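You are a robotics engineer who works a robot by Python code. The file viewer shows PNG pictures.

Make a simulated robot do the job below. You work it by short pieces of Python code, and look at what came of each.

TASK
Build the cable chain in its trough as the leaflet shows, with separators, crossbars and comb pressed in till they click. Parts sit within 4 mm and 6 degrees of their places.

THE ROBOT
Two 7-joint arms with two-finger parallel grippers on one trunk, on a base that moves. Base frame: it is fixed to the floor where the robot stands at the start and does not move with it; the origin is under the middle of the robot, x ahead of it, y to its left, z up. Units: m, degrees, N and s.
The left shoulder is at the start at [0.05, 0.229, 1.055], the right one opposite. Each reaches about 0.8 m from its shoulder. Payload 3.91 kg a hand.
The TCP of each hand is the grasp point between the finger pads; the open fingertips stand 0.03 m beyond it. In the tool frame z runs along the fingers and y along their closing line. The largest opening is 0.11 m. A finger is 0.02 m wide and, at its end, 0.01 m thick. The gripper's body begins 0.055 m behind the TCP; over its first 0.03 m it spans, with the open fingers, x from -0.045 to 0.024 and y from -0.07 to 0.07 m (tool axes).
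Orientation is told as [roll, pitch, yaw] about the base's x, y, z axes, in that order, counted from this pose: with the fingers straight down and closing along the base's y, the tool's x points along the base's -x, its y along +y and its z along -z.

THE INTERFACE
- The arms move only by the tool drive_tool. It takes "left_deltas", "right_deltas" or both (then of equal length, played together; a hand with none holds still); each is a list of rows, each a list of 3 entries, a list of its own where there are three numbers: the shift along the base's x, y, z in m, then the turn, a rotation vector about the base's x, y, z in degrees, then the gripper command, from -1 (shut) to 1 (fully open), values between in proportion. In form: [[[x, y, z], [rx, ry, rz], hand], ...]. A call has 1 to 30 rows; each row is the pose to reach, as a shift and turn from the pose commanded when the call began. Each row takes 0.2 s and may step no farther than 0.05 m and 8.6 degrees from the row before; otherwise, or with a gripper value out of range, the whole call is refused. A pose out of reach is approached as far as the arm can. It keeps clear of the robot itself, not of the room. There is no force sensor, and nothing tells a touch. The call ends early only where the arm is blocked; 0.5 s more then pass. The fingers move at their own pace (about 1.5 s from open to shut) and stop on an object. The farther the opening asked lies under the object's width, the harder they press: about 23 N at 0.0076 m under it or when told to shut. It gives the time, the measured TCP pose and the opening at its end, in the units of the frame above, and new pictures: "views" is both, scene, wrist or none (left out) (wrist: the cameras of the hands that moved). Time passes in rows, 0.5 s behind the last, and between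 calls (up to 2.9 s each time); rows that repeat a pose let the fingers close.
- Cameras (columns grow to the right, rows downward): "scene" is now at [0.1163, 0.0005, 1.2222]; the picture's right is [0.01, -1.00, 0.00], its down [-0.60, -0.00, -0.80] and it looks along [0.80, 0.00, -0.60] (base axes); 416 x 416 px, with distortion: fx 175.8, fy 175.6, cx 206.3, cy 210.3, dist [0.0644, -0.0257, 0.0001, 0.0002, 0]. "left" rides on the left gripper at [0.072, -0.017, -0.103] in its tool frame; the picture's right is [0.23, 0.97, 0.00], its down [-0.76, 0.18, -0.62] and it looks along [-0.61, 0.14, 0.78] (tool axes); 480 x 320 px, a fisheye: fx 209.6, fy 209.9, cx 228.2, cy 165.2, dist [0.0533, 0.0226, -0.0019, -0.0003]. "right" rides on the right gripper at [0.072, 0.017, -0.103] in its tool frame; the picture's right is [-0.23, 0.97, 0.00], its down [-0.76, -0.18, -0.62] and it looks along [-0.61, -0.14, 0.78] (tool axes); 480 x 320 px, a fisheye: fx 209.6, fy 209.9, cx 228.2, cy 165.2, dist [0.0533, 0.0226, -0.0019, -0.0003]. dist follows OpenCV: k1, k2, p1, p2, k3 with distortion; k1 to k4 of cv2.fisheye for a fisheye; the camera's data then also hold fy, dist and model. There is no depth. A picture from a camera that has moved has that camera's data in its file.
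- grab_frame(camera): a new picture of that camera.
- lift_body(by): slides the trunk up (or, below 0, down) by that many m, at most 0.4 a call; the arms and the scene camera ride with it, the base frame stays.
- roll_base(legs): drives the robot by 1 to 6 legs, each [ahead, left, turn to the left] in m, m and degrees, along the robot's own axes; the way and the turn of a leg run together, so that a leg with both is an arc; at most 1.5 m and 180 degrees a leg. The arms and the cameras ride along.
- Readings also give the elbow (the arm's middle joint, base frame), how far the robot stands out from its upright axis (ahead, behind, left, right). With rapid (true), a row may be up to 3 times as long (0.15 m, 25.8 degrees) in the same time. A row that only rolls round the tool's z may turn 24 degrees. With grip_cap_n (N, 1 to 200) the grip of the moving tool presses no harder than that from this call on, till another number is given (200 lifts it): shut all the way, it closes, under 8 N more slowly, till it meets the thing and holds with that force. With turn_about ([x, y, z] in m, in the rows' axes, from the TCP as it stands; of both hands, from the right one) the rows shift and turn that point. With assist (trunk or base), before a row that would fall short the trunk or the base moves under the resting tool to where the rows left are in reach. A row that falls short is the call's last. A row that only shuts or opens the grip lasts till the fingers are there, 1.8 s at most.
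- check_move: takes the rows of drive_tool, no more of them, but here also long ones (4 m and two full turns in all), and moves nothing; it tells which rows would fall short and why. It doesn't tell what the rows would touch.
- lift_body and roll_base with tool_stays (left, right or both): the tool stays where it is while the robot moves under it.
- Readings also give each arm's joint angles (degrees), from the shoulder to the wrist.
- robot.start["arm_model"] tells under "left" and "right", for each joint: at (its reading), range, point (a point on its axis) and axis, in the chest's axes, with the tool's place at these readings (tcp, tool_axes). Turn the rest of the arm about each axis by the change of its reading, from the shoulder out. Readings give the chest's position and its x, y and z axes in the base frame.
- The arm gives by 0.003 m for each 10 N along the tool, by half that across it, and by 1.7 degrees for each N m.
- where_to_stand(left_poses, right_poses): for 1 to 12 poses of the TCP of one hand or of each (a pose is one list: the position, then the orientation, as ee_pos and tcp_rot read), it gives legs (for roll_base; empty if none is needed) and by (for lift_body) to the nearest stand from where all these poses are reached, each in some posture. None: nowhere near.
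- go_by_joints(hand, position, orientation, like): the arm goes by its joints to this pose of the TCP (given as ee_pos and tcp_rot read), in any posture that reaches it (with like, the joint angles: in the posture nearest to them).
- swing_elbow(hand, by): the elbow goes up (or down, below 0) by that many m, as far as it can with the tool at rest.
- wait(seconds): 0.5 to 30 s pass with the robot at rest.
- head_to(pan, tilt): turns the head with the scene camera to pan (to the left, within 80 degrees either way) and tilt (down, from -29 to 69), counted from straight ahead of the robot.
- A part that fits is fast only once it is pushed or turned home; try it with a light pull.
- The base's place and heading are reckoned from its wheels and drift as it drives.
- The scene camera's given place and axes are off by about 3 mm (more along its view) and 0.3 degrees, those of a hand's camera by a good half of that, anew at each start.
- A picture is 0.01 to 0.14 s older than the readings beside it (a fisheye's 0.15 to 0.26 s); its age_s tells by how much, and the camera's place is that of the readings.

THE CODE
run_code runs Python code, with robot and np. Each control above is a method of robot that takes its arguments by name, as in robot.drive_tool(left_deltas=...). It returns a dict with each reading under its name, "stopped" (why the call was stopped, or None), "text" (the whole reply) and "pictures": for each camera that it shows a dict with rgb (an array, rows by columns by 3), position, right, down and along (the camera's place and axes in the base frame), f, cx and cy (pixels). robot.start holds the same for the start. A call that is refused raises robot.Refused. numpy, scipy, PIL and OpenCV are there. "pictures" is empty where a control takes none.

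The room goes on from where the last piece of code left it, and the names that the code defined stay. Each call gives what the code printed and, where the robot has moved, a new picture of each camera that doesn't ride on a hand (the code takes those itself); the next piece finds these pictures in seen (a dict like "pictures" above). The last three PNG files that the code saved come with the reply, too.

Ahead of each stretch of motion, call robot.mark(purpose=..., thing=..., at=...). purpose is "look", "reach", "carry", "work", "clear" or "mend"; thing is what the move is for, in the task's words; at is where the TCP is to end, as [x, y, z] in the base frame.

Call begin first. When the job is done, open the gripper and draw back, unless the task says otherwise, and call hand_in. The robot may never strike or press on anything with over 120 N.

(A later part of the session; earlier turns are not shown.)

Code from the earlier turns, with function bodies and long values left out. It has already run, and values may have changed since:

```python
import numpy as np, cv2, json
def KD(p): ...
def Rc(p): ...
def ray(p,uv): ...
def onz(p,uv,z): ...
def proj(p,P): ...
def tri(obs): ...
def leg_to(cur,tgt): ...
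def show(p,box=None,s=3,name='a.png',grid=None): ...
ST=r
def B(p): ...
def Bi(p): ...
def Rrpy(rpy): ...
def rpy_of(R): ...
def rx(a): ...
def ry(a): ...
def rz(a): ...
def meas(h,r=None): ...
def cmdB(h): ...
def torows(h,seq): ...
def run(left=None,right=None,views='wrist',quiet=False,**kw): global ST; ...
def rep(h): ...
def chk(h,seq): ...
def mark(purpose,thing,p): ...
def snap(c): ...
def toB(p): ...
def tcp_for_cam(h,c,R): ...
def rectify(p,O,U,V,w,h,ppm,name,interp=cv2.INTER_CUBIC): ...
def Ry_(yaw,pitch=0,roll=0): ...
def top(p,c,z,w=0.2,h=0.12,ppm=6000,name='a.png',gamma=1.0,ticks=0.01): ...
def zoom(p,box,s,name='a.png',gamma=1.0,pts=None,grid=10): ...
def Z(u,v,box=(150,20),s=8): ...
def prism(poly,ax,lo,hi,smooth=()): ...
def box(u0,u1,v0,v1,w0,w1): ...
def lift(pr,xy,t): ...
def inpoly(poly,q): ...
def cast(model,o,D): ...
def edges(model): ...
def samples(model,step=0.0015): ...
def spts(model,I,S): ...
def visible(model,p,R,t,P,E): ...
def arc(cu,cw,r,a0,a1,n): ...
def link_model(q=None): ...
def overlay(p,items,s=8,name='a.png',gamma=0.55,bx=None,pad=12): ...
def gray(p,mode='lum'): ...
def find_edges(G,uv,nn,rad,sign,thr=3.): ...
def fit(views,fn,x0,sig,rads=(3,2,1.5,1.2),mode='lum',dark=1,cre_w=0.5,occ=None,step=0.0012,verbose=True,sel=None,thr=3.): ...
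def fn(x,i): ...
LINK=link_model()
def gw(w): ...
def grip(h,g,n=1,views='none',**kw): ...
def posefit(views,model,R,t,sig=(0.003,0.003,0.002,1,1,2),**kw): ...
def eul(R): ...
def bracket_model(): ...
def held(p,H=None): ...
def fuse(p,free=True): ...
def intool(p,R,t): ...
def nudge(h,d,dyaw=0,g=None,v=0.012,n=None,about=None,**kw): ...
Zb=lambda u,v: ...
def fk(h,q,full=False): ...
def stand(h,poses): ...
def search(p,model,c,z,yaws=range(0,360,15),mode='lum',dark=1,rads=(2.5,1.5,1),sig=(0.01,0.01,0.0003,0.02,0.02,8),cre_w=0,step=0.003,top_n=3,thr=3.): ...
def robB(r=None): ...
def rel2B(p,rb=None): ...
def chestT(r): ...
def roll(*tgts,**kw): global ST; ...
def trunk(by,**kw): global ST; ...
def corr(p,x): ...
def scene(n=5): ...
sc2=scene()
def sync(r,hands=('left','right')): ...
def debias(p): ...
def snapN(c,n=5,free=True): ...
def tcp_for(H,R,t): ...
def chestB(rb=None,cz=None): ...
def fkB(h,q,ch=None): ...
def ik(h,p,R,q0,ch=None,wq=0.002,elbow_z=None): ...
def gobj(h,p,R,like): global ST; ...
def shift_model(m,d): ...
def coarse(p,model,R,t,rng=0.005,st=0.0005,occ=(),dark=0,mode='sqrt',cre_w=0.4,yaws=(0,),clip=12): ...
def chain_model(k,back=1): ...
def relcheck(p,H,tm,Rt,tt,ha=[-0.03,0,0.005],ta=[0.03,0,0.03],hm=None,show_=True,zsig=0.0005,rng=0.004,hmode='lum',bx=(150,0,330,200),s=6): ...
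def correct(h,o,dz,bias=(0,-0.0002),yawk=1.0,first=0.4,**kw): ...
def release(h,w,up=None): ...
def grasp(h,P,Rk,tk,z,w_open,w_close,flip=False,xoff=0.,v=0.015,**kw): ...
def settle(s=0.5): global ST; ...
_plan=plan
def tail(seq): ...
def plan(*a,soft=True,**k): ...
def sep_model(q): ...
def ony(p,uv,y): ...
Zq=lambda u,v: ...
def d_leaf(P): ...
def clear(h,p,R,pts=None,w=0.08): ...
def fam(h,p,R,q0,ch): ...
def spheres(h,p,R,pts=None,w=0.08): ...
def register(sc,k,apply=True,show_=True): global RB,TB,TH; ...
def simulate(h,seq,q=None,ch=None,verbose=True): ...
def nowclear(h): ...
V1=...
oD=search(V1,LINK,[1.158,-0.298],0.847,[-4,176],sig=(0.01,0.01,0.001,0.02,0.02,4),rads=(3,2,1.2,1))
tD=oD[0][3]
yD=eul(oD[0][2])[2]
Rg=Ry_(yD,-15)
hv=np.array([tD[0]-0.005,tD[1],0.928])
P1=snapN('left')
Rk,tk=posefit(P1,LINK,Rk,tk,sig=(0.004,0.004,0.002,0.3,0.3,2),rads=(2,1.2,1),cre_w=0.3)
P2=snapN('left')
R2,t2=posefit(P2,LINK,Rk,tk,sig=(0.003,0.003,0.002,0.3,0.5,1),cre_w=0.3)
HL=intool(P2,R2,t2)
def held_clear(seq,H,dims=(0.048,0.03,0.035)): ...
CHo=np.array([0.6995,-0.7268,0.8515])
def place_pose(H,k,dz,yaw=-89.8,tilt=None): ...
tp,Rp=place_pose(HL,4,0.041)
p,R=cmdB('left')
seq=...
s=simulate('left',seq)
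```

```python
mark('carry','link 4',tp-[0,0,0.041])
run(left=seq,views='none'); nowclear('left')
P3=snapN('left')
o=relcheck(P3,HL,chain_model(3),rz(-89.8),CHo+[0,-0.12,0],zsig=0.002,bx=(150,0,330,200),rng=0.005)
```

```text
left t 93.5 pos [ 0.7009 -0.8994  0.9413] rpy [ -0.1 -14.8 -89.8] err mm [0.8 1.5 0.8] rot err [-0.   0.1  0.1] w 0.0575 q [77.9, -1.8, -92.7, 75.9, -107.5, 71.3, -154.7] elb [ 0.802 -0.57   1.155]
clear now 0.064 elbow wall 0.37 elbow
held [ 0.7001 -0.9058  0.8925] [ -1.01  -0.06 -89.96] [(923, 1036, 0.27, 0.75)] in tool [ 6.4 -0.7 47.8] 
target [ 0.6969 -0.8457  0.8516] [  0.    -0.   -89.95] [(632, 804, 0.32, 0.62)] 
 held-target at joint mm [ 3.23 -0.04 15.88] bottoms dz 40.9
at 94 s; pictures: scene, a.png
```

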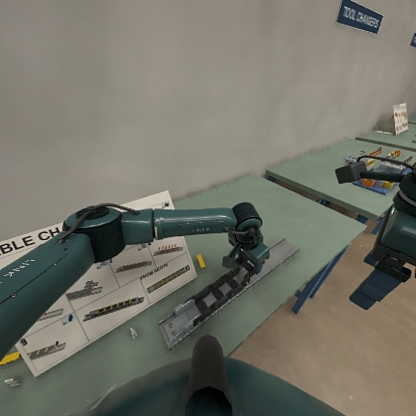

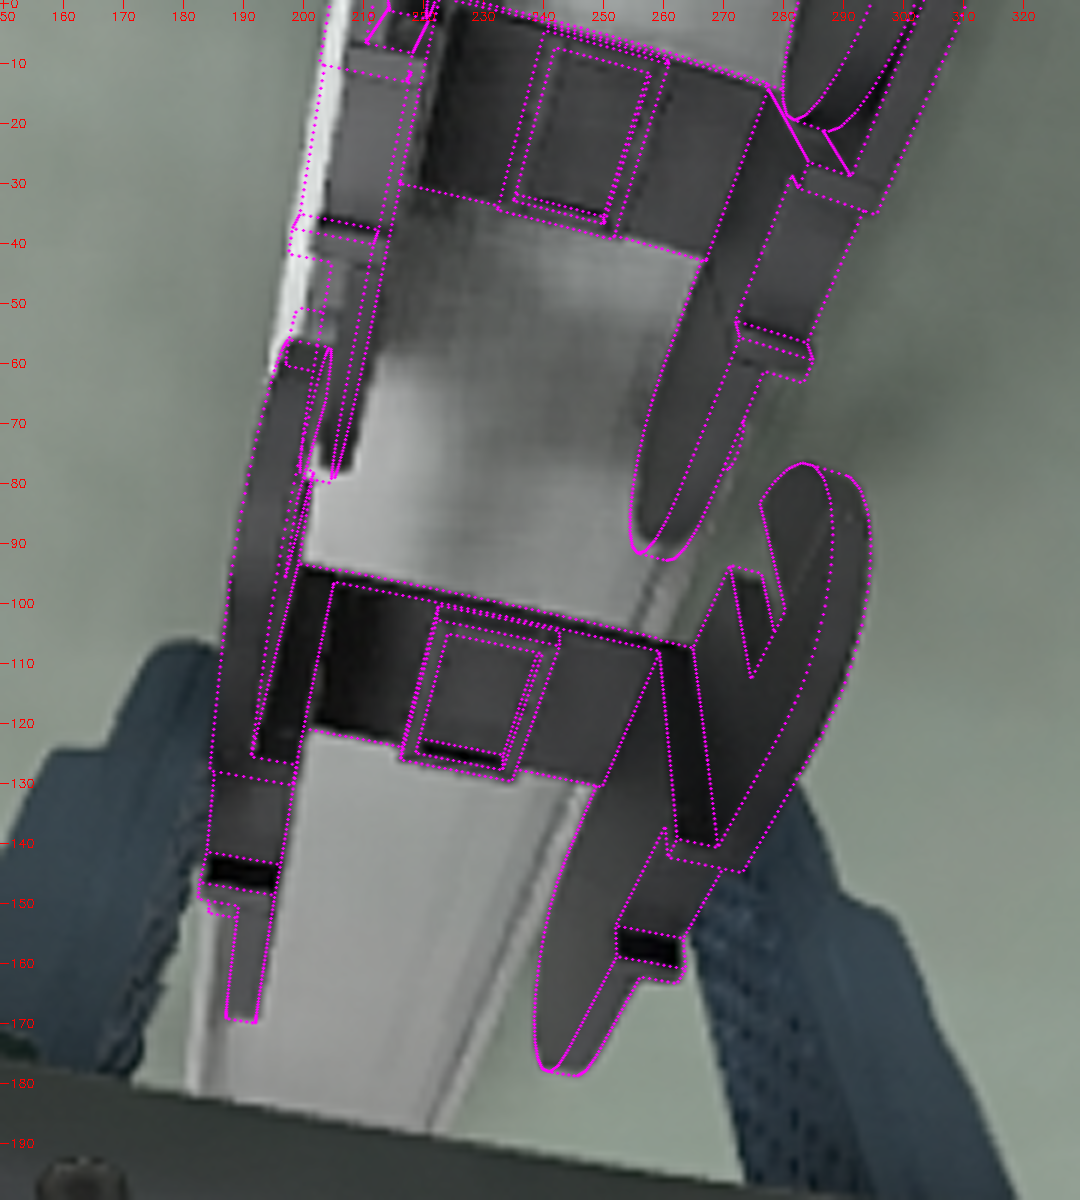

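```python
def locate(p,tm,Rt,tt,occ=(),rng=0.004,dzs=(-0.004,-0.002,0,0.002),zsig=0.002,yawsig=0.4,**kw):
    out=[]
    for dz in dzs:
        R,t=coarse(p,tm,Rt,tt+[0,0,dz],rng,0.0007,occ=occ) if rng else (Rt,tt+[0,0,dz]); out.append((coarse.score,R,t))
    out.sort(key=lambda a:-a[0]); res=[]
    for _,R,t in out[:2]:
        Rb,tb=posefit(p,tm,R,t,sig=(0.002,0.002,zsig,0.05,0.05,yawsig),dark=0,cre_w=0.6,occ=lambda i:occ,rads=(1.5,1.2,1),verbose=False,**kw); res.append((fit.q[0][3]-0.2*fit.q[0][2],Rb,tb,fit.q))
    res.sort(key=lambda a:-a[0]); fit.q=res[0][3]; return res[0][1],res[0][2]
def relcheck(p,H,tm,Rt,tt,ha=[-0.03,0,0.005],ta=[0.03,0,0.03],hm=None,show_=True,zsig=0.002,rng=0.003,hmode='lum',bx=(150,0,330,200),s=6,dzs=(-0.004,-0.002,0,0.002),hsig=(0.001,0.001,0.001,0.3,1,0.5)):
    hm=hm or LINK
    R2,t2=posefit(p,hm,*held(p,H),sig=hsig,rads=(2,1.2,1),dark=0,verbose=False,occ=lambda i:[(tm,Rt,tt)],mode=hmode);q1=fit.q
    Rb,tb=locate(p,tm,Rt,tt,[(hm,R2,t2)],rng,dzs,zsig)
    d=t2+R2@ha-tb-Rb@ta
    print('held',t2,eul(R2).round(2),q1,'in tool',(intool(p,R2,t2)[1]*1000).round(1),'\ntarget',tb,eul(Rb).round(2),fit.q,'\n held-target at joint mm',(d*1000).round(2),'bottoms dz',round((t2[2]-tb[2])*1000,1))
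    if show_: overlay(p,[(hm,R2,t2),(tm,Rb,tb)],s=s,bx=bx,gamma=0.7)
    return R2,t2,Rb,tb,d
o=relcheck(P3,HL,chain_model(3),rz(-89.8),CHo+[0,-0.12,0],show_=False)
settle(); P3=snapN('left')
o=relcheck(P3,HL,chain_model(3),rz(-89.8),CHo+[0,-0.12,0])
```

```text
held [ 0.7001 -0.9058  0.8925] [ -1.01  -0.06 -89.96] [(923, 1036, 0.27, 0.75)] in tool [ 6.4 -0.7 47.8] 
target [ 0.6984 -0.8471  0.8464] [ -0.02   0.   -89.95] [(738, 796, 0.29, 0.8)] 
 held-target at joint mm [ 1.8   1.31 21.03] bottoms dz 46.1
held [ 0.7002 -0.9055  0.8927] [ -0.92  -0.06 -89.9 ] [(920, 1036, 0.27, 0.73)] in tool [ 6.4 -0.6 47.8] 
target [ 0.6986 -0.8452  0.8505] [ -0.02   0.   -89.97] [(719, 776, 0.27, 0.78)] 
 held-target at joint mm [ 1.58 -0.33 17.16] bottoms dz 42.2
at 94 s; pictures: scene, a.png
```

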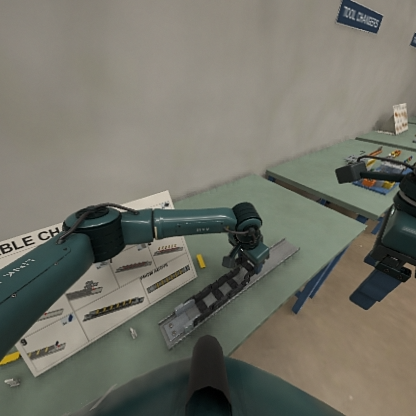

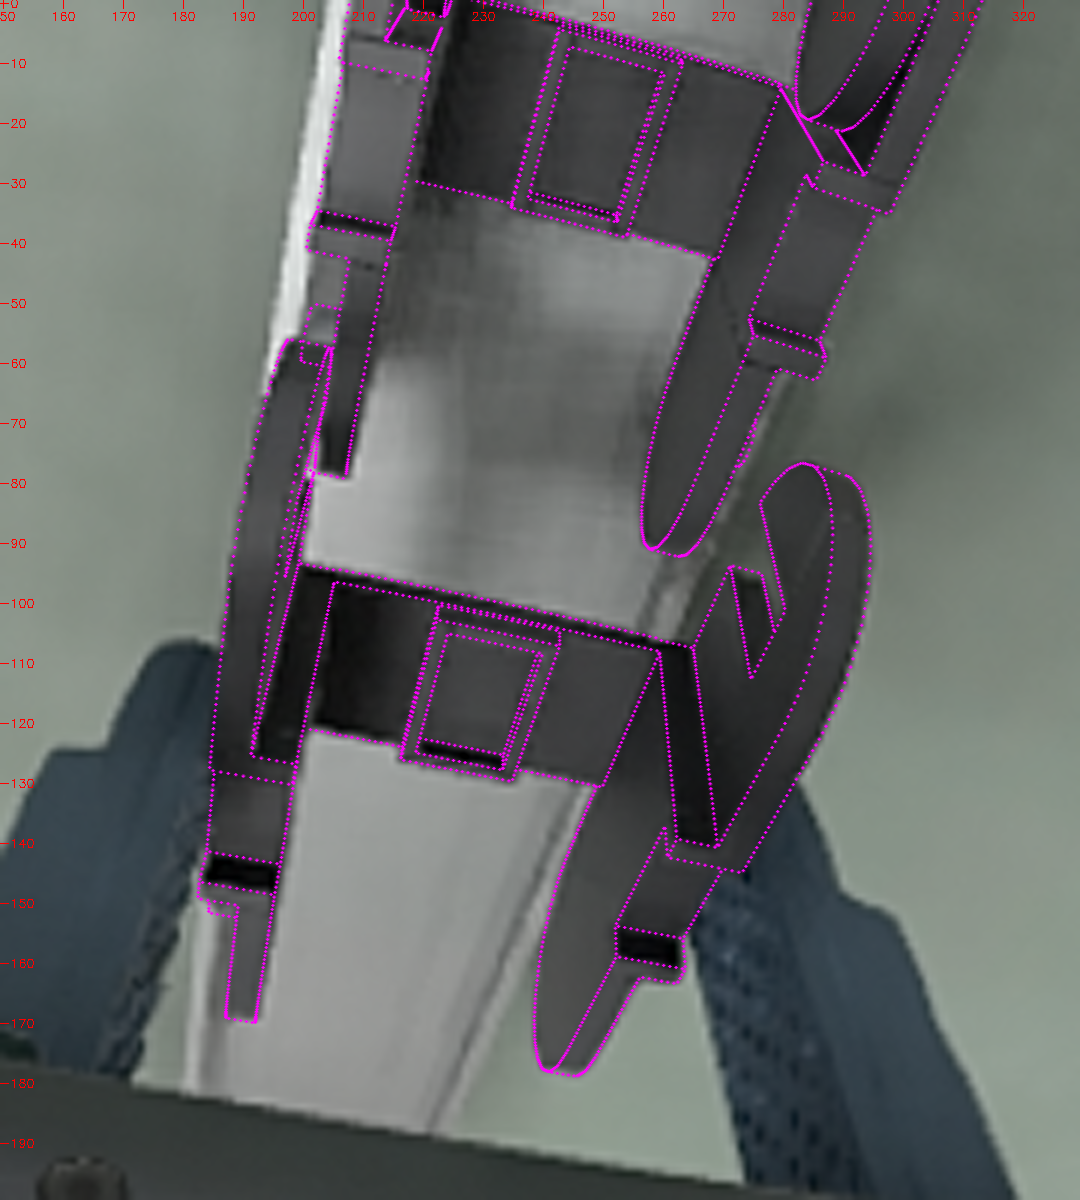

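```python
def plan(*a,soft=False,**k):
    s=_plan(*a,**k); return tail(s) if soft else s
def look(h,free=True,n=5):
    settle(); return snapN(h,n,free)
def hook_on(h,H,k,o,hm=None,hmode='lum'):
    tm=chain_model(k-1)
    dz=o[1][2]-o[3][2]
    correct(h,o,[0.002,(dz-0.029)*0.55,dz-0.029],yawk=0.8,bias=(0,0))
    P=look(h); o=relcheck(P,H,tm,o[2],o[3],rng=0.002,dzs=(-0.001,0.001),show_=False,hm=hm,hmode=hmode)
    dz=o[1][2]-o[3][2]
    if abs(o[4][0])<0.0008 and abs(o[4][1])<0.0012 and dz<0.032:
        correct(h,o,[0.003,0.009,0.015,0.021,dz-0.003,dz,dz+0.001],yawk=0.5,bias=(0,0))
        P=look(h,False); o=relcheck(P,H,tm,o[2],o[3],rng=0.002,dzs=(-0.001,0.001),ha=[-0.03,0,0.0175],ta=[0.03,0,0.0175],hm=hm,hmode=hmode,hsig=(0.001,0.001,0.002,0.5,1.5,0.5))
    else: print('NOT LOWERED')
    return o,P
o,P6=hook_on('left',HL,4,o)
```

```text
left t 95.1 pos [ 0.7004 -0.8983  0.9277] rpy [ -0.2 -14.8 -89.7] err mm [1.5 1.5 0.4] rot err [-0.   0.2  0.3] w 0.0575 q [76.7, -1.9, -93.6, 75.3, -108.3, 70.1, -154.7] elb [ 0.802 -0.57   1.145]
held [ 0.699  -0.9052  0.8795] [ -1.02  -0.04 -89.96] [(891, 1021, 0.27, 0.73)] in tool [ 6.4 -0.7 47.7] 
target [ 0.6985 -0.8455  0.8512] [ -0.04   0.01 -90.08] [(765, 840, 0.3, 0.76)] 
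 held-target at joint mm [0.57 0.3  3.27] bottoms dz 28.3
left t 97.0 pos [ 0.6979 -0.9008  0.8996] rpy [ -0.  -14.8 -89.7] err mm [-0.7 -0.9  1.6] rot err [-0.  -0.   0.4] w 0.0575 q [74.2, -3.0, -95.5, 72.7, -110.1, 67.4, -155.2] elb [ 0.793 -0.572  1.134]
held [ 0.6972 -0.9064  0.8518] [ -1.     0.09 -89.97] [(722, 806, 0.27, 0.77)] in tool [ 6.5 -0.8 47.5] 
target [ 0.6979 -0.8459  0.8514] [ -0.06   0.02 -90.2 ] [(740, 879, 0.32, 0.72)] 
 held-target at joint mm [-0.38 -0.48  0.42] bottoms dz 0.4
at 98 s; pictures: scene, a.png
```

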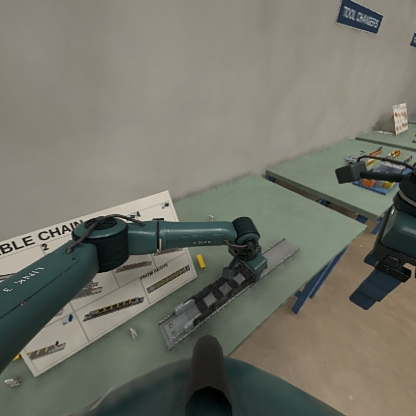

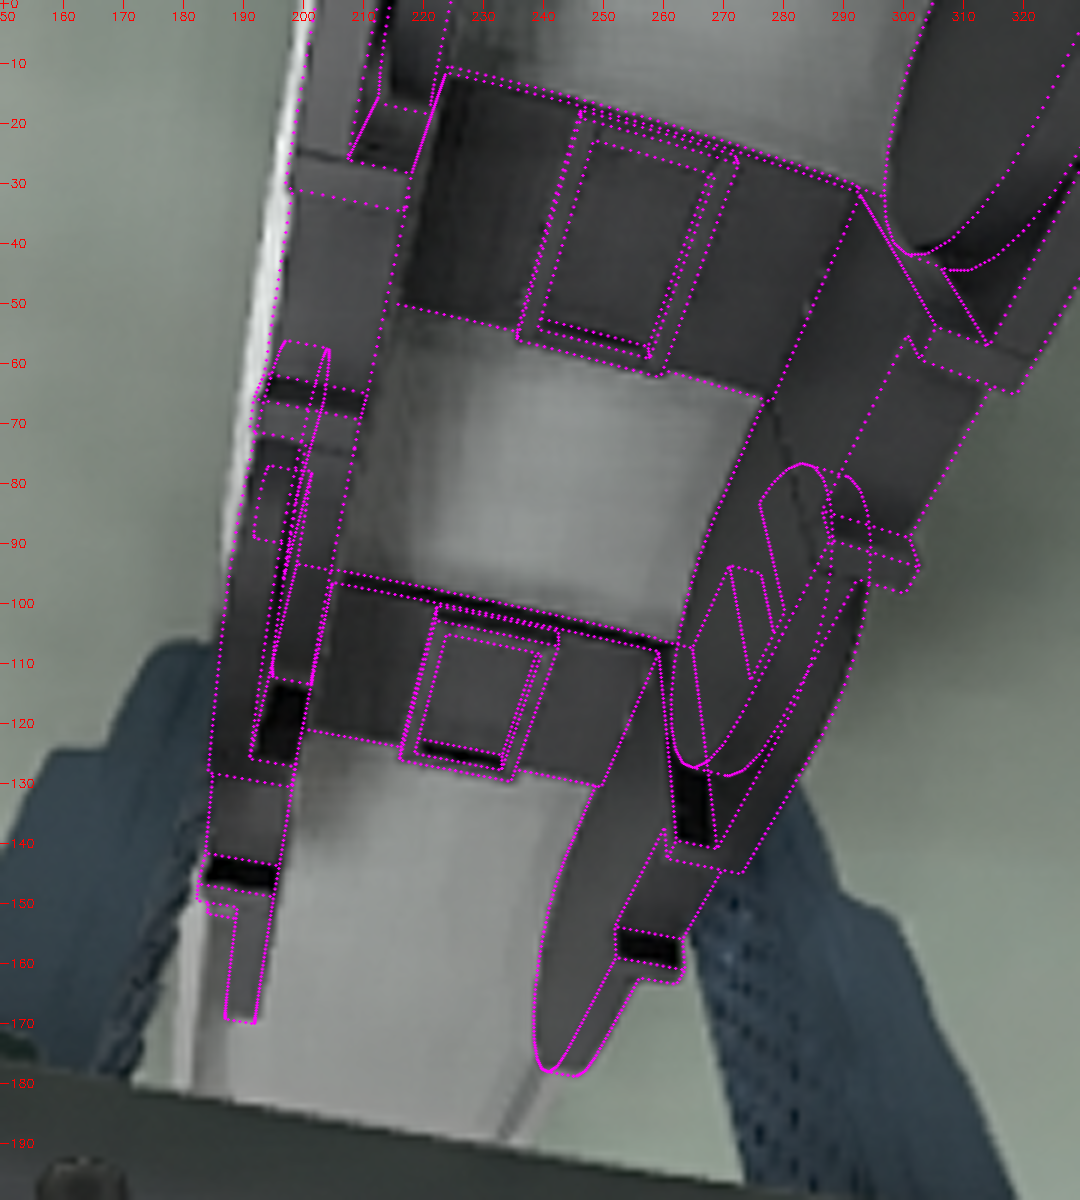

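```python
def bestclr(h,p,R,ch,q7):
    q=np.array([100,45,-140,65,-60,55,q7],float); q2,e=ik(h,np.array(p),R,q,ch,elbow_z=ch[1][2]+0.15)
    q2,e=ik(h,np.array(p),R,q2,ch)
    if e>0.5: return None
    a,Ra,pts,_=fkB(h,q2,ch);c=clear(h,a,Ra,pts); return round(float(c[0]),3),c[1],int(q2[2]),int(q2[3]),int(q2[6])
for l in(-0.60,-0.66,-0.72,-0.78):
  for n,hd in((0.403,-35),(0.39,-45),(0.42,-25)):
    ch=chestB([n,l,hd],1.232)
    print([n,l,hd],'sh',(ch[0]@[0.05,0.229,0]+ch[1])[:2].round(3),'F',bestclr('left',[1.162,-0.597,0.895],Ry_(13),ch,-150),'E',bestclr('left',[1.058,-0.684,0.895],Ry_(3),ch,-130),'EB',bestclr('left',[1.07,-0.455,0.895],Ry_(-43),ch,-170),'pl',bestclr('left',[0.70,-1.086,0.895],Ry_(-90),ch,-160))
```

```text
[0.403, -0.6, -35] sh [ 0.575 -0.441] F None E (0.013, 'fore', -146, 54, -129) EB None pl None
[0.39, -0.6, -45] sh [ 0.587 -0.473] F (0.008, 'fore', -146, 22, -148) E (0.022, 'fore', -146, 64, -125) EB None pl None
[0.42, -0.6, -25] sh [ 0.562 -0.414] F None E (-0.001, 'fore', -146, 42, -134) EB None pl None
[0.403, -0.66, -35] sh [ 0.575 -0.501] F None E (0.019, 'fore', -146, 64, -129) EB None pl None
[0.39, -0.66, -45] sh [ 0.587 -0.533] F (0.024, 'fore', -146, 32, -150) E (0.022, 'fore', -146, 72, -125) EB None pl (0.169, 'elbow', -128, 42, -171)
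[0.42, -0.66, -25] sh [ 0.562 -0.474] F None E (0.011, 'fore', -146, 55, -133) EB None pl None
[0.403, -0.72, -35] sh [ 0.575 -0.561] F (0.007, 'fore', -146, 22, -156) E (0.019, 'fore', -146, 71, -130) EB None pl (0.183, 'elbow', -135, 55, -170)
[0.39, -0.72, -45] sh [ 0.587 -0.593] F (0.026, 'fore', -146, 35, -155) E (0.019, 'fore', -146, 77, -127) EB None pl (0.216, 'elbow', -146, 68, -169)
[0.42, -0.72, -25] sh [ 0.562 -0.534] F None E (0.015, 'fore', -146, 63, -134) EB None pl None
[0.403, -0.78, -35] sh [ 0.575 -0.621] F (0.007, 'fore', -146, 23, -162) E (0.016, 'fore', -146, 74, -133) EB None pl (0.239, 'elbow', -146, 76, -169)
[0.39, -0.78, -45] sh [ 0.587 -0.653] F (0.022, 'fore', -146, 33, -162) E (0.011, 'fore', -146, 79, -132) EB None pl (0.235, 'elbow', -146, 86, -159)
[0.42, -0.78, -25] sh [ 0.562 -0.594] F None E (0.015, 'fore', -146, 69, -136) EB None pl (0.158, 'elbow', -126, 66, -162)
at 98 s; pictures: none, as the robot has not moved
```

```python
for rb in([0.39,-0.69,-45],[0.39,-0.72,-45],[0.385,-0.69,-50]):
    ch=chestB(rb,1.235); print(rb,'sh',(ch[0]@[0.05,0.229,0]+ch[1])[:2].round(3))
    for t in(-10,0,8,15):
        print('  tilt',t,'F',bestclr('left',[1.162,-0.597,0.895],Ry_(13,-t),ch,-150),'E',bestclr('left',[1.058,-0.684,0.895],Ry_(3,-t),ch,-130),'EB',bestclr('left',[1.07,-0.455,0.895],Ry_(137,t),ch,-30),'pl6',bestclr('left',[0.70,-1.026,0.895],Ry_(-90,-t),ch,-160),'pl7',bestclr('left',[0.70,-1.086,0.895],Ry_(90,t),ch,20))
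for rb in([0.40,-0.535,-35],[0.39,-0.54,-45],[0.39,-0.60,-45]):
    ch=chestB(rb,1.235); print(rb,'sh',(ch[0]@[0.05,0.229,0]+ch[1])[:2].round(3))
    for t in(-15,-8,0,8): print('  tilt',t,'EB',bestclr('left',[1.07,-0.455,0.895],Ry_(137,t),ch,-30))
```

```text
[0.39, -0.69, -45] sh [ 0.587 -0.563]
  tilt -10 F None E (0.031, 'fore', -146, 63, -140) EB (0.012, 'fore', -146, 64, -19) pl6 (0.205, 'elbow', -146, 66, -170) pl7 (0.209, 'elbow', -146, 39, 1)
  tilt 0 F (0.026, 'fore', -146, 34, -152) E (0.022, 'fore', -146, 74, -126) EB (-0.005, 'fore', -146, 72, -17) pl6 (0.207, 'elbow', -146, 77, -164) pl7 (0.207, 'elbow', -146, 56, 6)
  tilt 8 F (0.034, 'fore', -146, 49, -139) E (0.008, 'fore', -146, 82, -113) EB (0.025, 'fore', -30, 76, -69) pl6 (0.205, 'elbow', -146, 85, -154) pl7 (0.206, 'elbow', -146, 66, 12)
  tilt 15 F (0.031, 'fore', -146, 58, -127) E (-0.007, 'fore', -146, 88, -100) EB (0.014, 'fore', -34, 79, -86) pl6 (0.194, 'cam', -146, 90, -139) pl7 (0.203, 'elbow', -146, 74, 20)
[0.39, -0.72, -45] sh [ 0.587 -0.593]
  tilt -10 F None E (0.03, 'fore', -146, 65, -141) EB (0.008, 'fore', -146, 62, -23) pl6 (0.213, 'elbow', -146, 76, -167) pl7 (0.216, 'elbow', -146, 55, 5)
  tilt 0 F (0.026, 'fore', -146, 34, -155) E (0.019, 'fore', -146, 76, -127) EB (0.035, 'fore', -28, 69, -58) pl6 (0.213, 'elbow', -146, 86, -159) pl7 (0.216, 'elbow', -146, 68, 11)
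  tilt 8 F (0.033, 'fore', -146, 50, -142) E (0.006, 'fore', -146, 84, -115) EB (0.023, 'fore', -33, 73, -72) pl6 (0.207, 'cam', -146, 93, -146) pl7 (0.214, 'elbow', -146, 76, 18)
  tilt 15 F (0.029, 'fore', -146, 59, -129) E (-0.01, 'fore', -146, 90, -103) EB (0.012, 'fore', -36, 76, -88) pl6 (0.194, 'cam', -146, 98, -128) pl7 (0.209, 'elbow', -146, 82, 29)
[0.385, -0.69, -50] sh [ 0.593 -0.581]
  tilt -10 F None E (0.032, 'fore', -146, 66, -138) EB (0.003, 'fore', -146, 65, -19) pl6 (0.204, 'elbow', -146, 73, -167) pl7 (0.21, 'elbow', -146, 50, 5)
  tilt 0 F (0.032, 'fore', -146, 38, -152) E (0.02, 'fore', -146, 77, -125) EB (0.037, 'fore', -34, 72, -57) pl6 (0.204, 'elbow', -146, 83, -159) pl7 (0.208, 'elbow', -146, 64, 10)
  tilt 8 F (0.035, 'fore', -146, 52, -139) E (0.007, 'fore', -146, 85, -112) EB (0.026, 'fore', -39, 76, -71) pl6 (0.199, 'elbow', -146, 90, -147) pl7 (0.205, 'elbow', -146, 73, 17)
  tilt 15 F (0.03, 'fore', -146, 61, -126) E (-0.009, 'fore', -146, 90, -101) EB (0.014, 'fore', -43, 79, -88) pl6 (0.191, 'elbow', -146, 95, -130) pl7 (0.201, 'elbow', -146, 79, 28)
[0.4, -0.535, -35] sh [ 0.572 -0.376]
  tilt -15 EB (0.023, 'fore', -146, 51, -10)
  tilt -8 EB (0.026, 'fore', -146, 60, -6)
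  tilt 0 EB (0.022, 'fore', -146, 68, -2)
  tilt 8 EB (0.011, 'fore', -146, 75, 1)
[0.39, -0.54, -45] sh [ 0.587 -0.413]
  tilt -15 EB (0.031, 'fore', -146, 60, -7)
  tilt -8 EB (0.028, 'fore', -146, 68, -3)
  tilt 0 EB (0.019, 'fore', -146, 75, 0)
  tilt 8 EB (0.006, 'fore', -146, 81, 3)
[0.39, -0.6, -45] sh [ 0.587 -0.473]
  tilt -15 EB (0.026, 'fore', -146, 62, -11)
  tilt -8 EB (0.021, 'fore', -146, 69, -8)
  tilt 0 EB (0.01, 'fore', -146, 75, -6)
  tilt 8 EB (-0.005, 'fore', -146, 81, -4)
at 98 s; pictures: none, as the robot has not moved
```

```python
for rb in([0.388,-0.62,-46],[0.388,-0.60,-46],[0.388,-0.64,-46]):
    ch=chestB(rb,1.232); print(rb,'sh',(ch[0]@[0.05,0.229,0]+ch[1])[:2].round(3))
    for t in(-8,-4,0): print('  tilt',t,'E',bestclr('left',[1.058,-0.684,0.895],Ry_(3,-t),ch,-130),'pl5',bestclr('left',[0.70,-0.966,0.895],Ry_(-90,-t),ch,-160),bestclr('left',[0.70,-0.966,0.94],Ry_(-90,-t),ch,-160))
    for t in(8,12,16): print('  tilt',t,'F',bestclr('left',[1.162,-0.597,0.895],Ry_(13,-t),ch,-150),'pl6',bestclr('left',[0.70,-1.026,0.895],Ry_(-90,-t),ch,-160))
    for t in(-20,-15,-10): print('  tilt',t,'EB',bestclr('left',[1.07,-0.455,0.895],Ry_(137,t),ch,-30))
```

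```text
[0.388, -0.62, -46] sh [ 0.587 -0.497]
  tilt -8 E (0.028, 'fore', -146, 58, -136) pl5 (0.191, 'finger', -146, 67, -170) (0.198, 'finger', -146, 71, -171)
  tilt -4 E (0.026, 'fore', -146, 63, -130) pl5 (0.191, 'cam', -146, 72, -168) (0.199, 'finger', -146, 75, -170)
  tilt 0 E (0.023, 'fore', -146, 68, -124) pl5 (0.184, 'cam', -146, 76, -165) (0.2, 'finger', -146, 79, -168)
  tilt 8 F (0.032, 'fore', -146, 45, -135) pl6 (0.196, 'elbow', -146, 64, -168)
  tilt 12 F (0.032, 'fore', -146, 51, -128) pl6 (0.195, 'elbow', -146, 69, -164)
  tilt 16 F (0.031, 'fore', -146, 56, -120) pl6 (0.192, 'cam', -146, 73, -159)
  tilt -20 EB (0.025, 'fore', -146, 57, -14)
  tilt -15 EB (0.023, 'fore', -146, 63, -12)
  tilt -10 EB (0.019, 'fore', -146, 67, -11)
[0.388, -0.6, -46] sh [ 0.587 -0.477]
  tilt -8 E (0.026, 'fore', -146, 55, -136) pl5 (0.191, 'elbow', -145, 59, -171) (0.198, 'finger', -143, 64, -171)
  tilt -4 E (0.025, 'fore', -146, 60, -130) pl5 (0.191, 'cam', -146, 65, -170) (0.199, 'finger', -145, 69, -171)
  tilt 0 E (0.022, 'fore', -146, 65, -124) pl5 (0.184, 'cam', -146, 69, -168) (0.2, 'finger', -146, 73, -170)
  tilt 8 F (0.03, 'fore', -146, 42, -135) pl6 (0.194, 'elbow', -146, 57, -171)
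  tilt 12 F (0.031, 'fore', -146, 48, -127) pl6 (0.194, 'elbow', -146, 62, -168)
  tilt 16 F (0.03, 'fore', -146, 54, -120) pl6 (0.192, 'cam', -146, 66, -164)
  tilt -20 EB (0.027, 'fore', -146, 57, -13)
  tilt -15 EB (0.025, 'fore', -146, 63, -11)
  tilt -10 EB (0.022, 'fore', -146, 67, -9)
[0.388, -0.64, -46] sh [ 0.587 -0.517]
  tilt -8 E (0.029, 'fore', -146, 61, -136) pl5 (0.191, 'finger', -146, 74, -167) (0.198, 'finger', -146, 77, -170)
  tilt -4 E (0.027, 'fore', -146, 66, -130) pl5 (0.191, 'cam', -146, 78, -165) (0.199, 'finger', -146, 81, -168)
  tilt 0 E (0.023, 'fore', -146, 70, -124) pl5 (0.184, 'cam', -146, 82, -162) (0.2, 'finger', -146, 85, -166)
  tilt 8 F (0.033, 'fore', -146, 47, -136) pl6 (0.198, 'elbow', -146, 71, -165)
  tilt 12 F (0.033, 'fore', -146, 52, -129) pl6 (0.197, 'elbow', -146, 75, -160)
  tilt 16 F (0.031, 'fore', -146, 57, -121) pl6 (0.192, 'cam', -146, 79, -153)
  tilt -20 EB (0.023, 'fore', -146, 57, -16)
  tilt -15 EB (0.02, 'fore', -146, 62, -14)
  tilt -10 EB (0.016, 'fore', -146, 67, -13)
at 98 s; pictures: none, as the robot has not moved
```

```python
mark('clear','link 4',[0.78,-0.76,1.12])
p,R=release('left',0.076)
seq=plan('left',[(p+[0,0,0.05],R,gw(0.078)),([0.80,-0.70,1.13],Ry_(-55,-6),gw(0.085))],v=0.045,rnd=0.025)
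simulate('left',seq); c=chk('left',seq)
run(left=seq,views='none'); nowclear('left')
mark('reach','link 5',[1.06,-0.684,0.895])
r=roll([0.388,-0.635,-46]); print(r['text'].splitlines()[-1])
settle(); sync(ST); rep('left'); nowclear('left')
sc6=scene(); show(sc6,None,2,'b.png')
```

```text
sim: rows 10 max ik err 0.0 | leaflet clr 0.046 elbow row 4 | wall 0.292 elbow | end q [  96.   33.  -79.  108.  -85.   99. -123.] elbow [ 0.883 -0.406  1.254]
every row is in reach
left t 100.7 pos [ 0.7987 -0.6988  1.1304] rpy [  0.2  -5.9 -54.8] err mm [-1.3  1.2  0.4] rot err [ 0.2 -0.1  0.2] w 0.0855 q [96.4, 32.5, -79.1, 108.1, -85.3, 98.7, -123.2] elb [ 0.882 -0.409  1.256]
clear now 0.07 finger wall 0.292 elbow
stopped None t 102.5 robot [  0.3851  -0.634  -45.7   ] chest z 1.2192 out [0.465, 0.295, 0.44, 0.57]
head pan, tilt: [0.3, 37.0]
left t 103.0 pos [ 0.7451 -0.8733  1.1297] rpy [  0.1  -5.9 -65.6] err mm [0. 0. 0.] rot err [0. 0. 0.] w 0.0855 q [96.5, 32.4, -79.1, 108.1, -85.3, 98.7, -123.3] elb [ 0.883 -0.598  1.254]
clear now 0.078 elbow wall 0.295 elbow
at 103 s; pictures: scene, b.png
```

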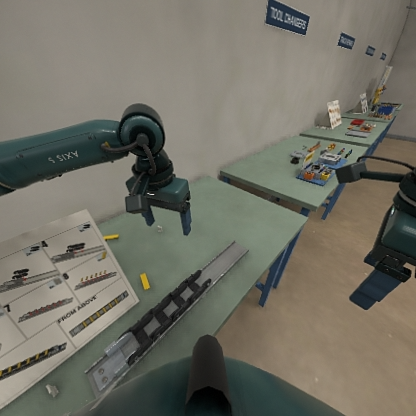

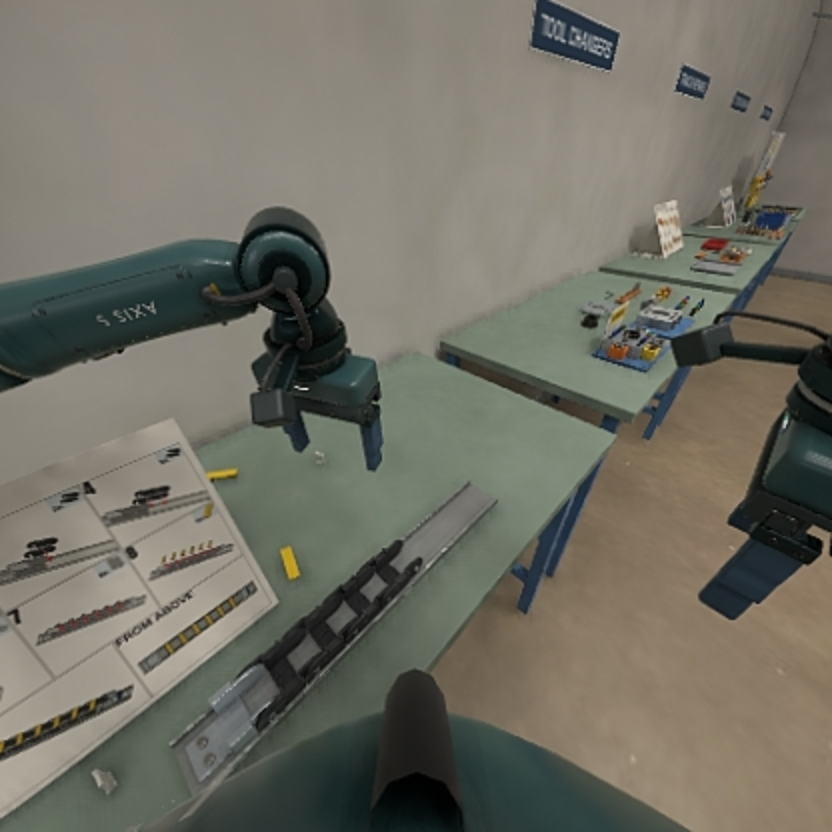

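```python
Rr,tr=register(sc6,4,show_=False)
print('leaflet TR',tri([(sc6,np.array([86.3,209.3])),(sc2,np.array([278.2,133.2]))]), proj(sc6,[0.9373,-0.7642,1.1131]))
tE=np.array([1.059,-0.684,0.847]); Rg=Ry_(3,6); hv=np.array([tE[0]+0.003,tE[1],0.928])
seq=plan('left',[([0.93,-0.86,1.16],Ry_(-35,0),gw(0.088)),([1.085,-0.76,1.13],Ry_(-5,4),gw(0.09)),([1.085,-0.70,1.02],Rg,gw(0.09)),(hv,Rg,gw(0.09))],v=0.045)
print('no swing');s=simulate('left',seq)
for up in (0.06,0.10,0.14):
    p,R=cmdB('left'); q,e=ik('left',p,R,ST['left_joint angles'],elbow_z=1.254+up); print(up,q.round(0),e)
    s=simulate('left',seq,q); print([float(round(o[3][0],3)) for o in s],[int(o[0][2]) for o in s])
```

```text
fit (used, of, median px, good share) [(1985, 2580, 0.22, 0.74)]
chain at [ 0.6977 -0.7263  0.8508] [ -0.0079   0.0088 -90.0773]
leaflet TR (array([ 0.9283, -0.7661,  1.1155]), [array([ 0.1, -0.2]), array([-0.2,  0.2])]) [[ 84.6094 208.6871]]
no swing
sim: rows 15 max ik err 0.0 | leaflet clr -0.002 fore row 14 | wall 0.09 wrist | end q [  76.   58.  -87.   65.  -88.   82. -125.] elbow [ 0.888 -0.461  1.176]
0.06 [ 111.   33.  -96.  108.  -77.   86. -126.] 3.818797167873376e-05
sim: rows 15 max ik err 0.0 | leaflet clr 0.018 fore row 14 | wall 0.09 wrist | end q [  88.   57. -108.   65.  -77.   75. -126.] elbow [ 0.892 -0.469  1.208]
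[0.132, 0.101, 0.073, 0.05, 0.042, 0.045, 0.067, 0.096, 0.105, 0.091, 0.072, 0.051, 0.036, 0.026, 0.018] [-96, -97, -98, -99, -100, -101, -102, -103, -104, -104, -105, -106, -107, -108, -108]
0.1 [ 121.   31. -108.  108.  -70.   78. -128.] 6.789267157730739e-05
sim: rows 15 max ik err 0.0 | leaflet clr 0.029 fore row 14 | wall 0.09 wrist | end q [  96.   55. -123.   65.  -69.   70. -128.] elbow [ 0.893 -0.478  1.229]
[0.132, 0.101, 0.073, 0.05, 0.042, 0.045, 0.067, 0.096, 0.116, 0.099, 0.072, 0.051, 0.036, 0.038, 0.029] [-108, -109, -110, -112, -113, -114, -116, -117, -117, -118, -119, -120, -121, -122, -122]
0.14 [ 130.   28. -119.  108.  -63.   70. -132.] 0.00010337059556010302
sim: rows 15 max ik err 0.0 | leaflet clr 0.036 cam row 12 | wall 0.09 wrist | end q [ 103.   51. -137.   65.  -59.   65. -130.] elbow [ 0.892 -0.492  1.252]
[0.132, 0.101, 0.073, 0.05, 0.042, 0.045, 0.067, 0.096, 0.116, 0.099, 0.072, 0.051, 0.036, 0.041, 0.039] [-119, -121, -123, -124, -126, -128, -129, -130, -131, -132, -133, -135, -136, -136, -137]
at 103 s; pictures: none, as the robot has not moved
```

```python
def swing(h,by):
    global ST
    ST=robot.swing_elbow(hand=h,by=by); print(ST['stopped']); rep(h)
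swing('left',0.145)
seq=plan('left',[([0.93,-0.87,1.16],Ry_(-35,0),gw(0.088)),([1.085,-0.76,1.13],Ry_(-5,4),gw(0.09)),([1.085,-0.70,1.02],Rg,gw(0.09)),(hv+[-0.003,0,0],Rg,gw(0.09))],v=0.045)
s=simulate('left',seq); c=chk('left',seq)
if 'every row' in c['text'] and min(o[3][0] for o in s)>0.025:
    run(left=seq,views='none'); nowclear('left')
    P1=look('left')
    Rk,tk=coarse(P1,LINK,rz(3),tE,0.007,0.001,dark=1)
    Rk,tk=posefit(P1,LINK,Rk,tk,sig=(0.004,0.004,0.002,0.3,0.3,2),rads=(2,1.2,1),cre_w=0.3);print(tk,eul(Rk))
    overlay(P1,[(LINK,Rk,tk)],s=6); zoom(P1,(0,0,480,320),2.5,'b.png',0.8,grid=20); PE=P1
```

```text
None
left t 104.4 pos [ 0.7449 -0.8732  1.1299] rpy [  0.1  -5.9 -65.6] err mm [-0.2  0.   0.2] rot err [0. 0. 0.] w 0.0855 q [130.9, 27.2, -120.2, 108.0, -61.9, 68.8, -132.0] elb [ 0.829 -0.58   1.399]
sim: rows 15 max ik err 0.0 | leaflet clr 0.035 cam row 12 | wall 0.09 wrist | end q [ 104.   51. -138.   66.  -59.   65. -130.] elbow [ 0.892 -0.492  1.254]
every row is in reach
left t 107.9 pos [ 1.0573 -0.6824  0.9282] rpy [0.1 6.2 3. ] err mm [-1.7  1.6  0.2] rot err [ 0.1  0.2 -0. ] w 0.0897 q [97.0, 55.5, -123.3, 66.3, -69.0, 70.4, -126.6] elb [ 0.891 -0.474  1.231]
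clear now 0.029 fore wall 0.115 wrist
fit (used, of, median px, good share) [(881, 1008, 0.24, 0.76)]
[ 1.0644 -0.6809  0.8468] [-0.502   0.0615  4.2649]
at 108 s; pictures: scene, a.png, b.png
```

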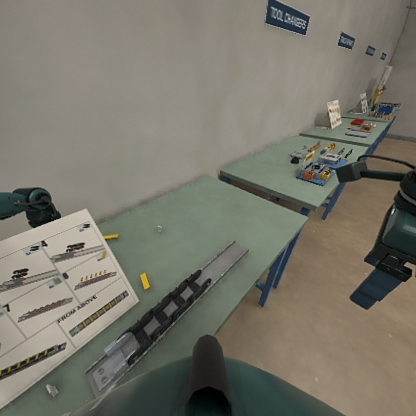

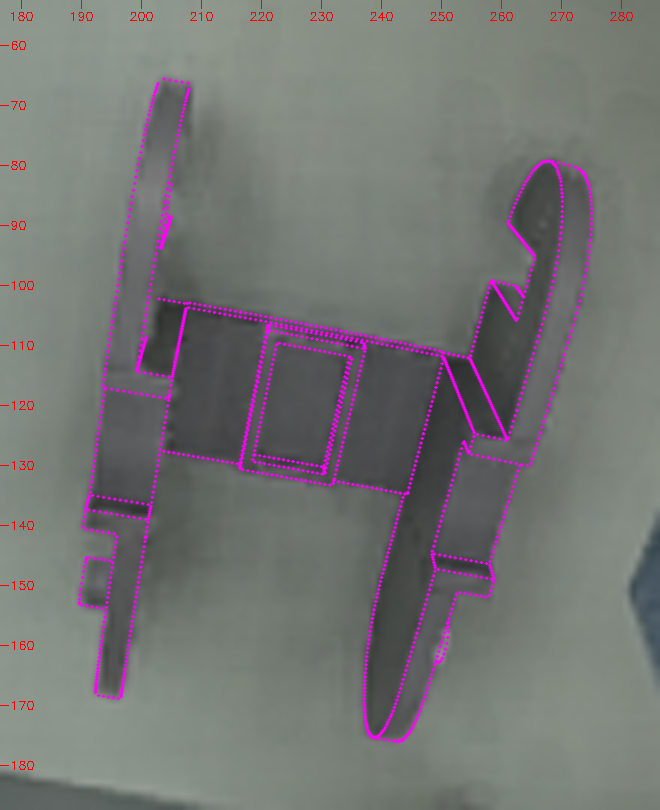

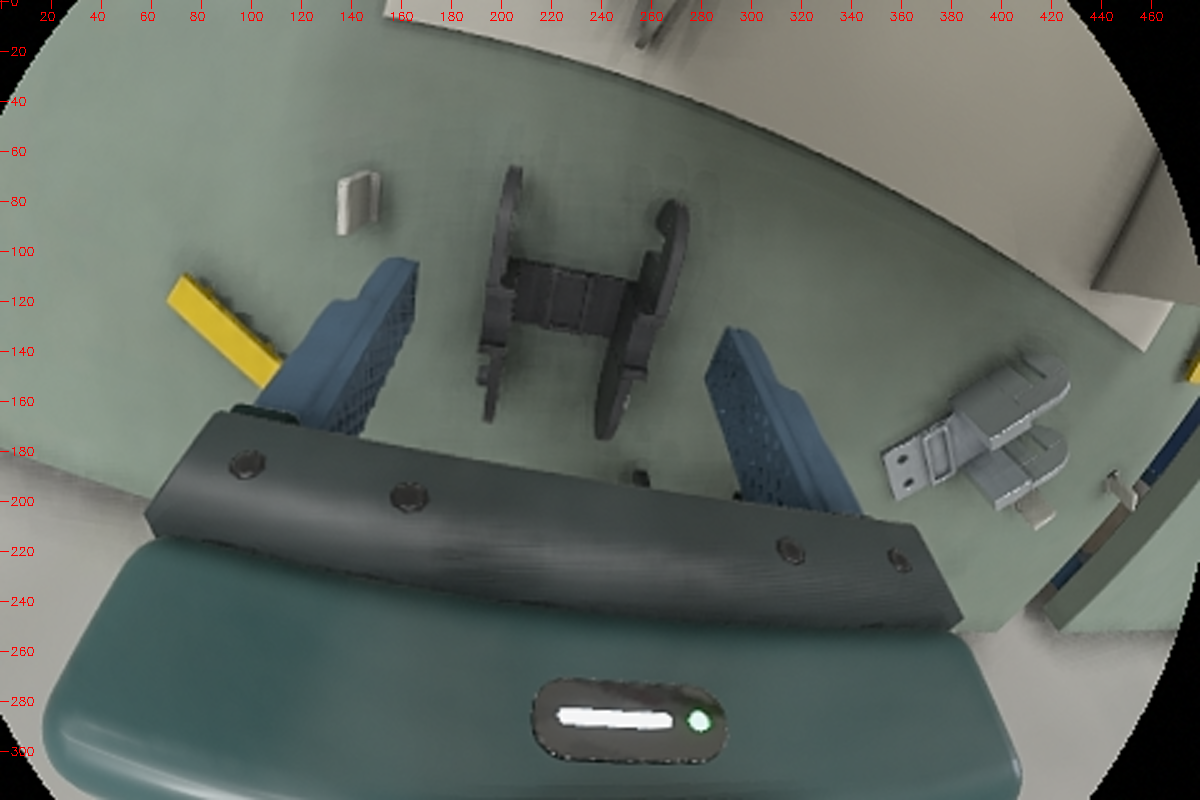

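```python
swing('left',0.03); nowclear('left')
p,R=cmdB('left')
s=simulate('left',plan('left',[([tk[0]+0.003,tk[1],0.895],Ry_(4.2,6),gw(0.075))],v=0.015))
if min(o[3][0] for o in s)>0.02:
    grasp('left',P1,Rk,tk,0.8945,0.075,0.045,xoff=0.0025); nowclear('left')
    P2=look('left')
    R2,t2=posefit(P2,LINK,Rk,tk,sig=(0.003,0.003,0.002,0.3,0.5,1),cre_w=0.3);HL=intool(P2,R2,t2);print(t2,eul(R2),HL[1],eul(HL[0]))
    CHo=np.array([0.6972,-0.7262,0.8515])
    tp,Rp=place_pose(HL,5,0.041,yaw=-90.1); print(tp,rpy_of(Rp))
    p,R=cmdB('left')
    seq=plan('left',[(p+[0.015,0,0.07],R,None),([1.08,-0.76,1.08],Ry_(-8,6),None),([0.96,-0.895,1.09],Ry_(-40,6),None),(tp+[0.06,0.0,0.07],Ry_(-84,6),None),(tp+[0.004,0,0.02],Rp,None),(tp,Rp,None)],v=0.045,rnd=0.03)
    s=simulate('left',seq); print('held clr',held_clear(seq,HL)); c=chk('left',seq)
```

```text
None
left t 109.5 pos [ 1.0576 -0.6822  0.9286] rpy [-0.   6.2  3. ] err mm [-0.8  1.3  0.2] rot err [-0.   0.2  0. ] w 0.0897 q [105.2, 50.4, -141.8, 66.0, -56.1, 63.3, -130.5] elb [ 0.892 -0.494  1.261]
clear now 0.041 cam wall 0.115 wrist
sim: rows 4 max ik err 0.0 | leaflet clr 0.023 fore row 3 | wall 0.106 wrist | end q [  98.   48. -140.   60.  -54.   61. -133.] elbow [ 0.894 -0.509  1.239]
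left t 111.4 pos [ 1.0685 -0.6806  0.8962] rpy [0.  6.3 4.4] err mm [ 1.4 -0.   1.9] rot err [-0.   0.3  0.1] w 0.0576 q [93.9, 51.2, -129.5, 59.7, -61.8, 64.6, -130.5] elb [ 0.893 -0.498  1.224]
clear now 0.017 fore wall 0.105 wrist
fit (used, of, median px, good share) [(906, 1036, 0.31, 0.71)]
[ 1.0643 -0.6821  0.8475] [-0.6864  0.2852  4.44  ] [-0.0016 -0.0005  0.048 ] [179.3197   6.0336 179.9584]
[ 0.6977 -0.9696  0.9404] [  0.       6.0337 -90.0699]
sim: rows 19 max ik err 0.0 | leaflet clr 0.025 fore row 0 | wall 0.091 wrist | end q [  98.    2. -119.   77.  -72.   70. -156.] elbow [ 0.796 -0.735  1.255]
held clr 0.029
every row is in reach
at 112 s; pictures: scene
```

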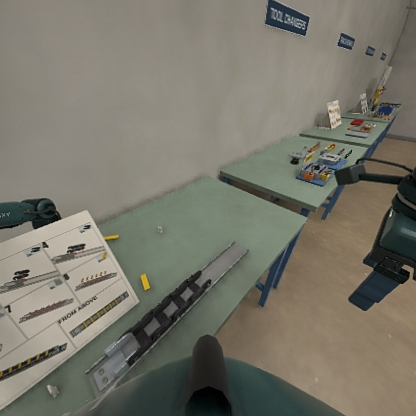

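```python
mark('carry','link 5',tp-[0,0,0.041])
run(left=seq,views='none'); nowclear('left')
P3=look('left')
o=relcheck(P3,HL,chain_model(4),rz(-90.1),CHo+[0,-0.18,0],dzs=(-0.002,0,0.002),rng=0.004)
```

```text
left t 116.2 pos [ 0.6967 -0.9684  0.9416] rpy [ -0.2   5.9 -90.1] err mm [-1.   1.2  1.2] rot err [-0.1  0.2 -0. ] w 0.0573 q [94.4, 4.7, -113.0, 77.9, -77.6, 74.1, -154.4] elb [ 0.808 -0.727  1.234]
clear now 0.106 elbow wall 0.369 elbow
held [ 0.6964 -0.9658  0.8932] [ -0.92  -0.   -90.07] [(872, 1037, 0.32, 0.7)] in tool [-1.8 -0.5 48.1] 
target [ 0.697  -0.9053  0.8509] [ -0.02   0.   -89.82] [(795, 862, 0.3, 0.79)] 
 held-target at joint mm [-0.63 -0.46 17.25] bottoms dz 42.2
at 117 s; pictures: scene, a.png
```

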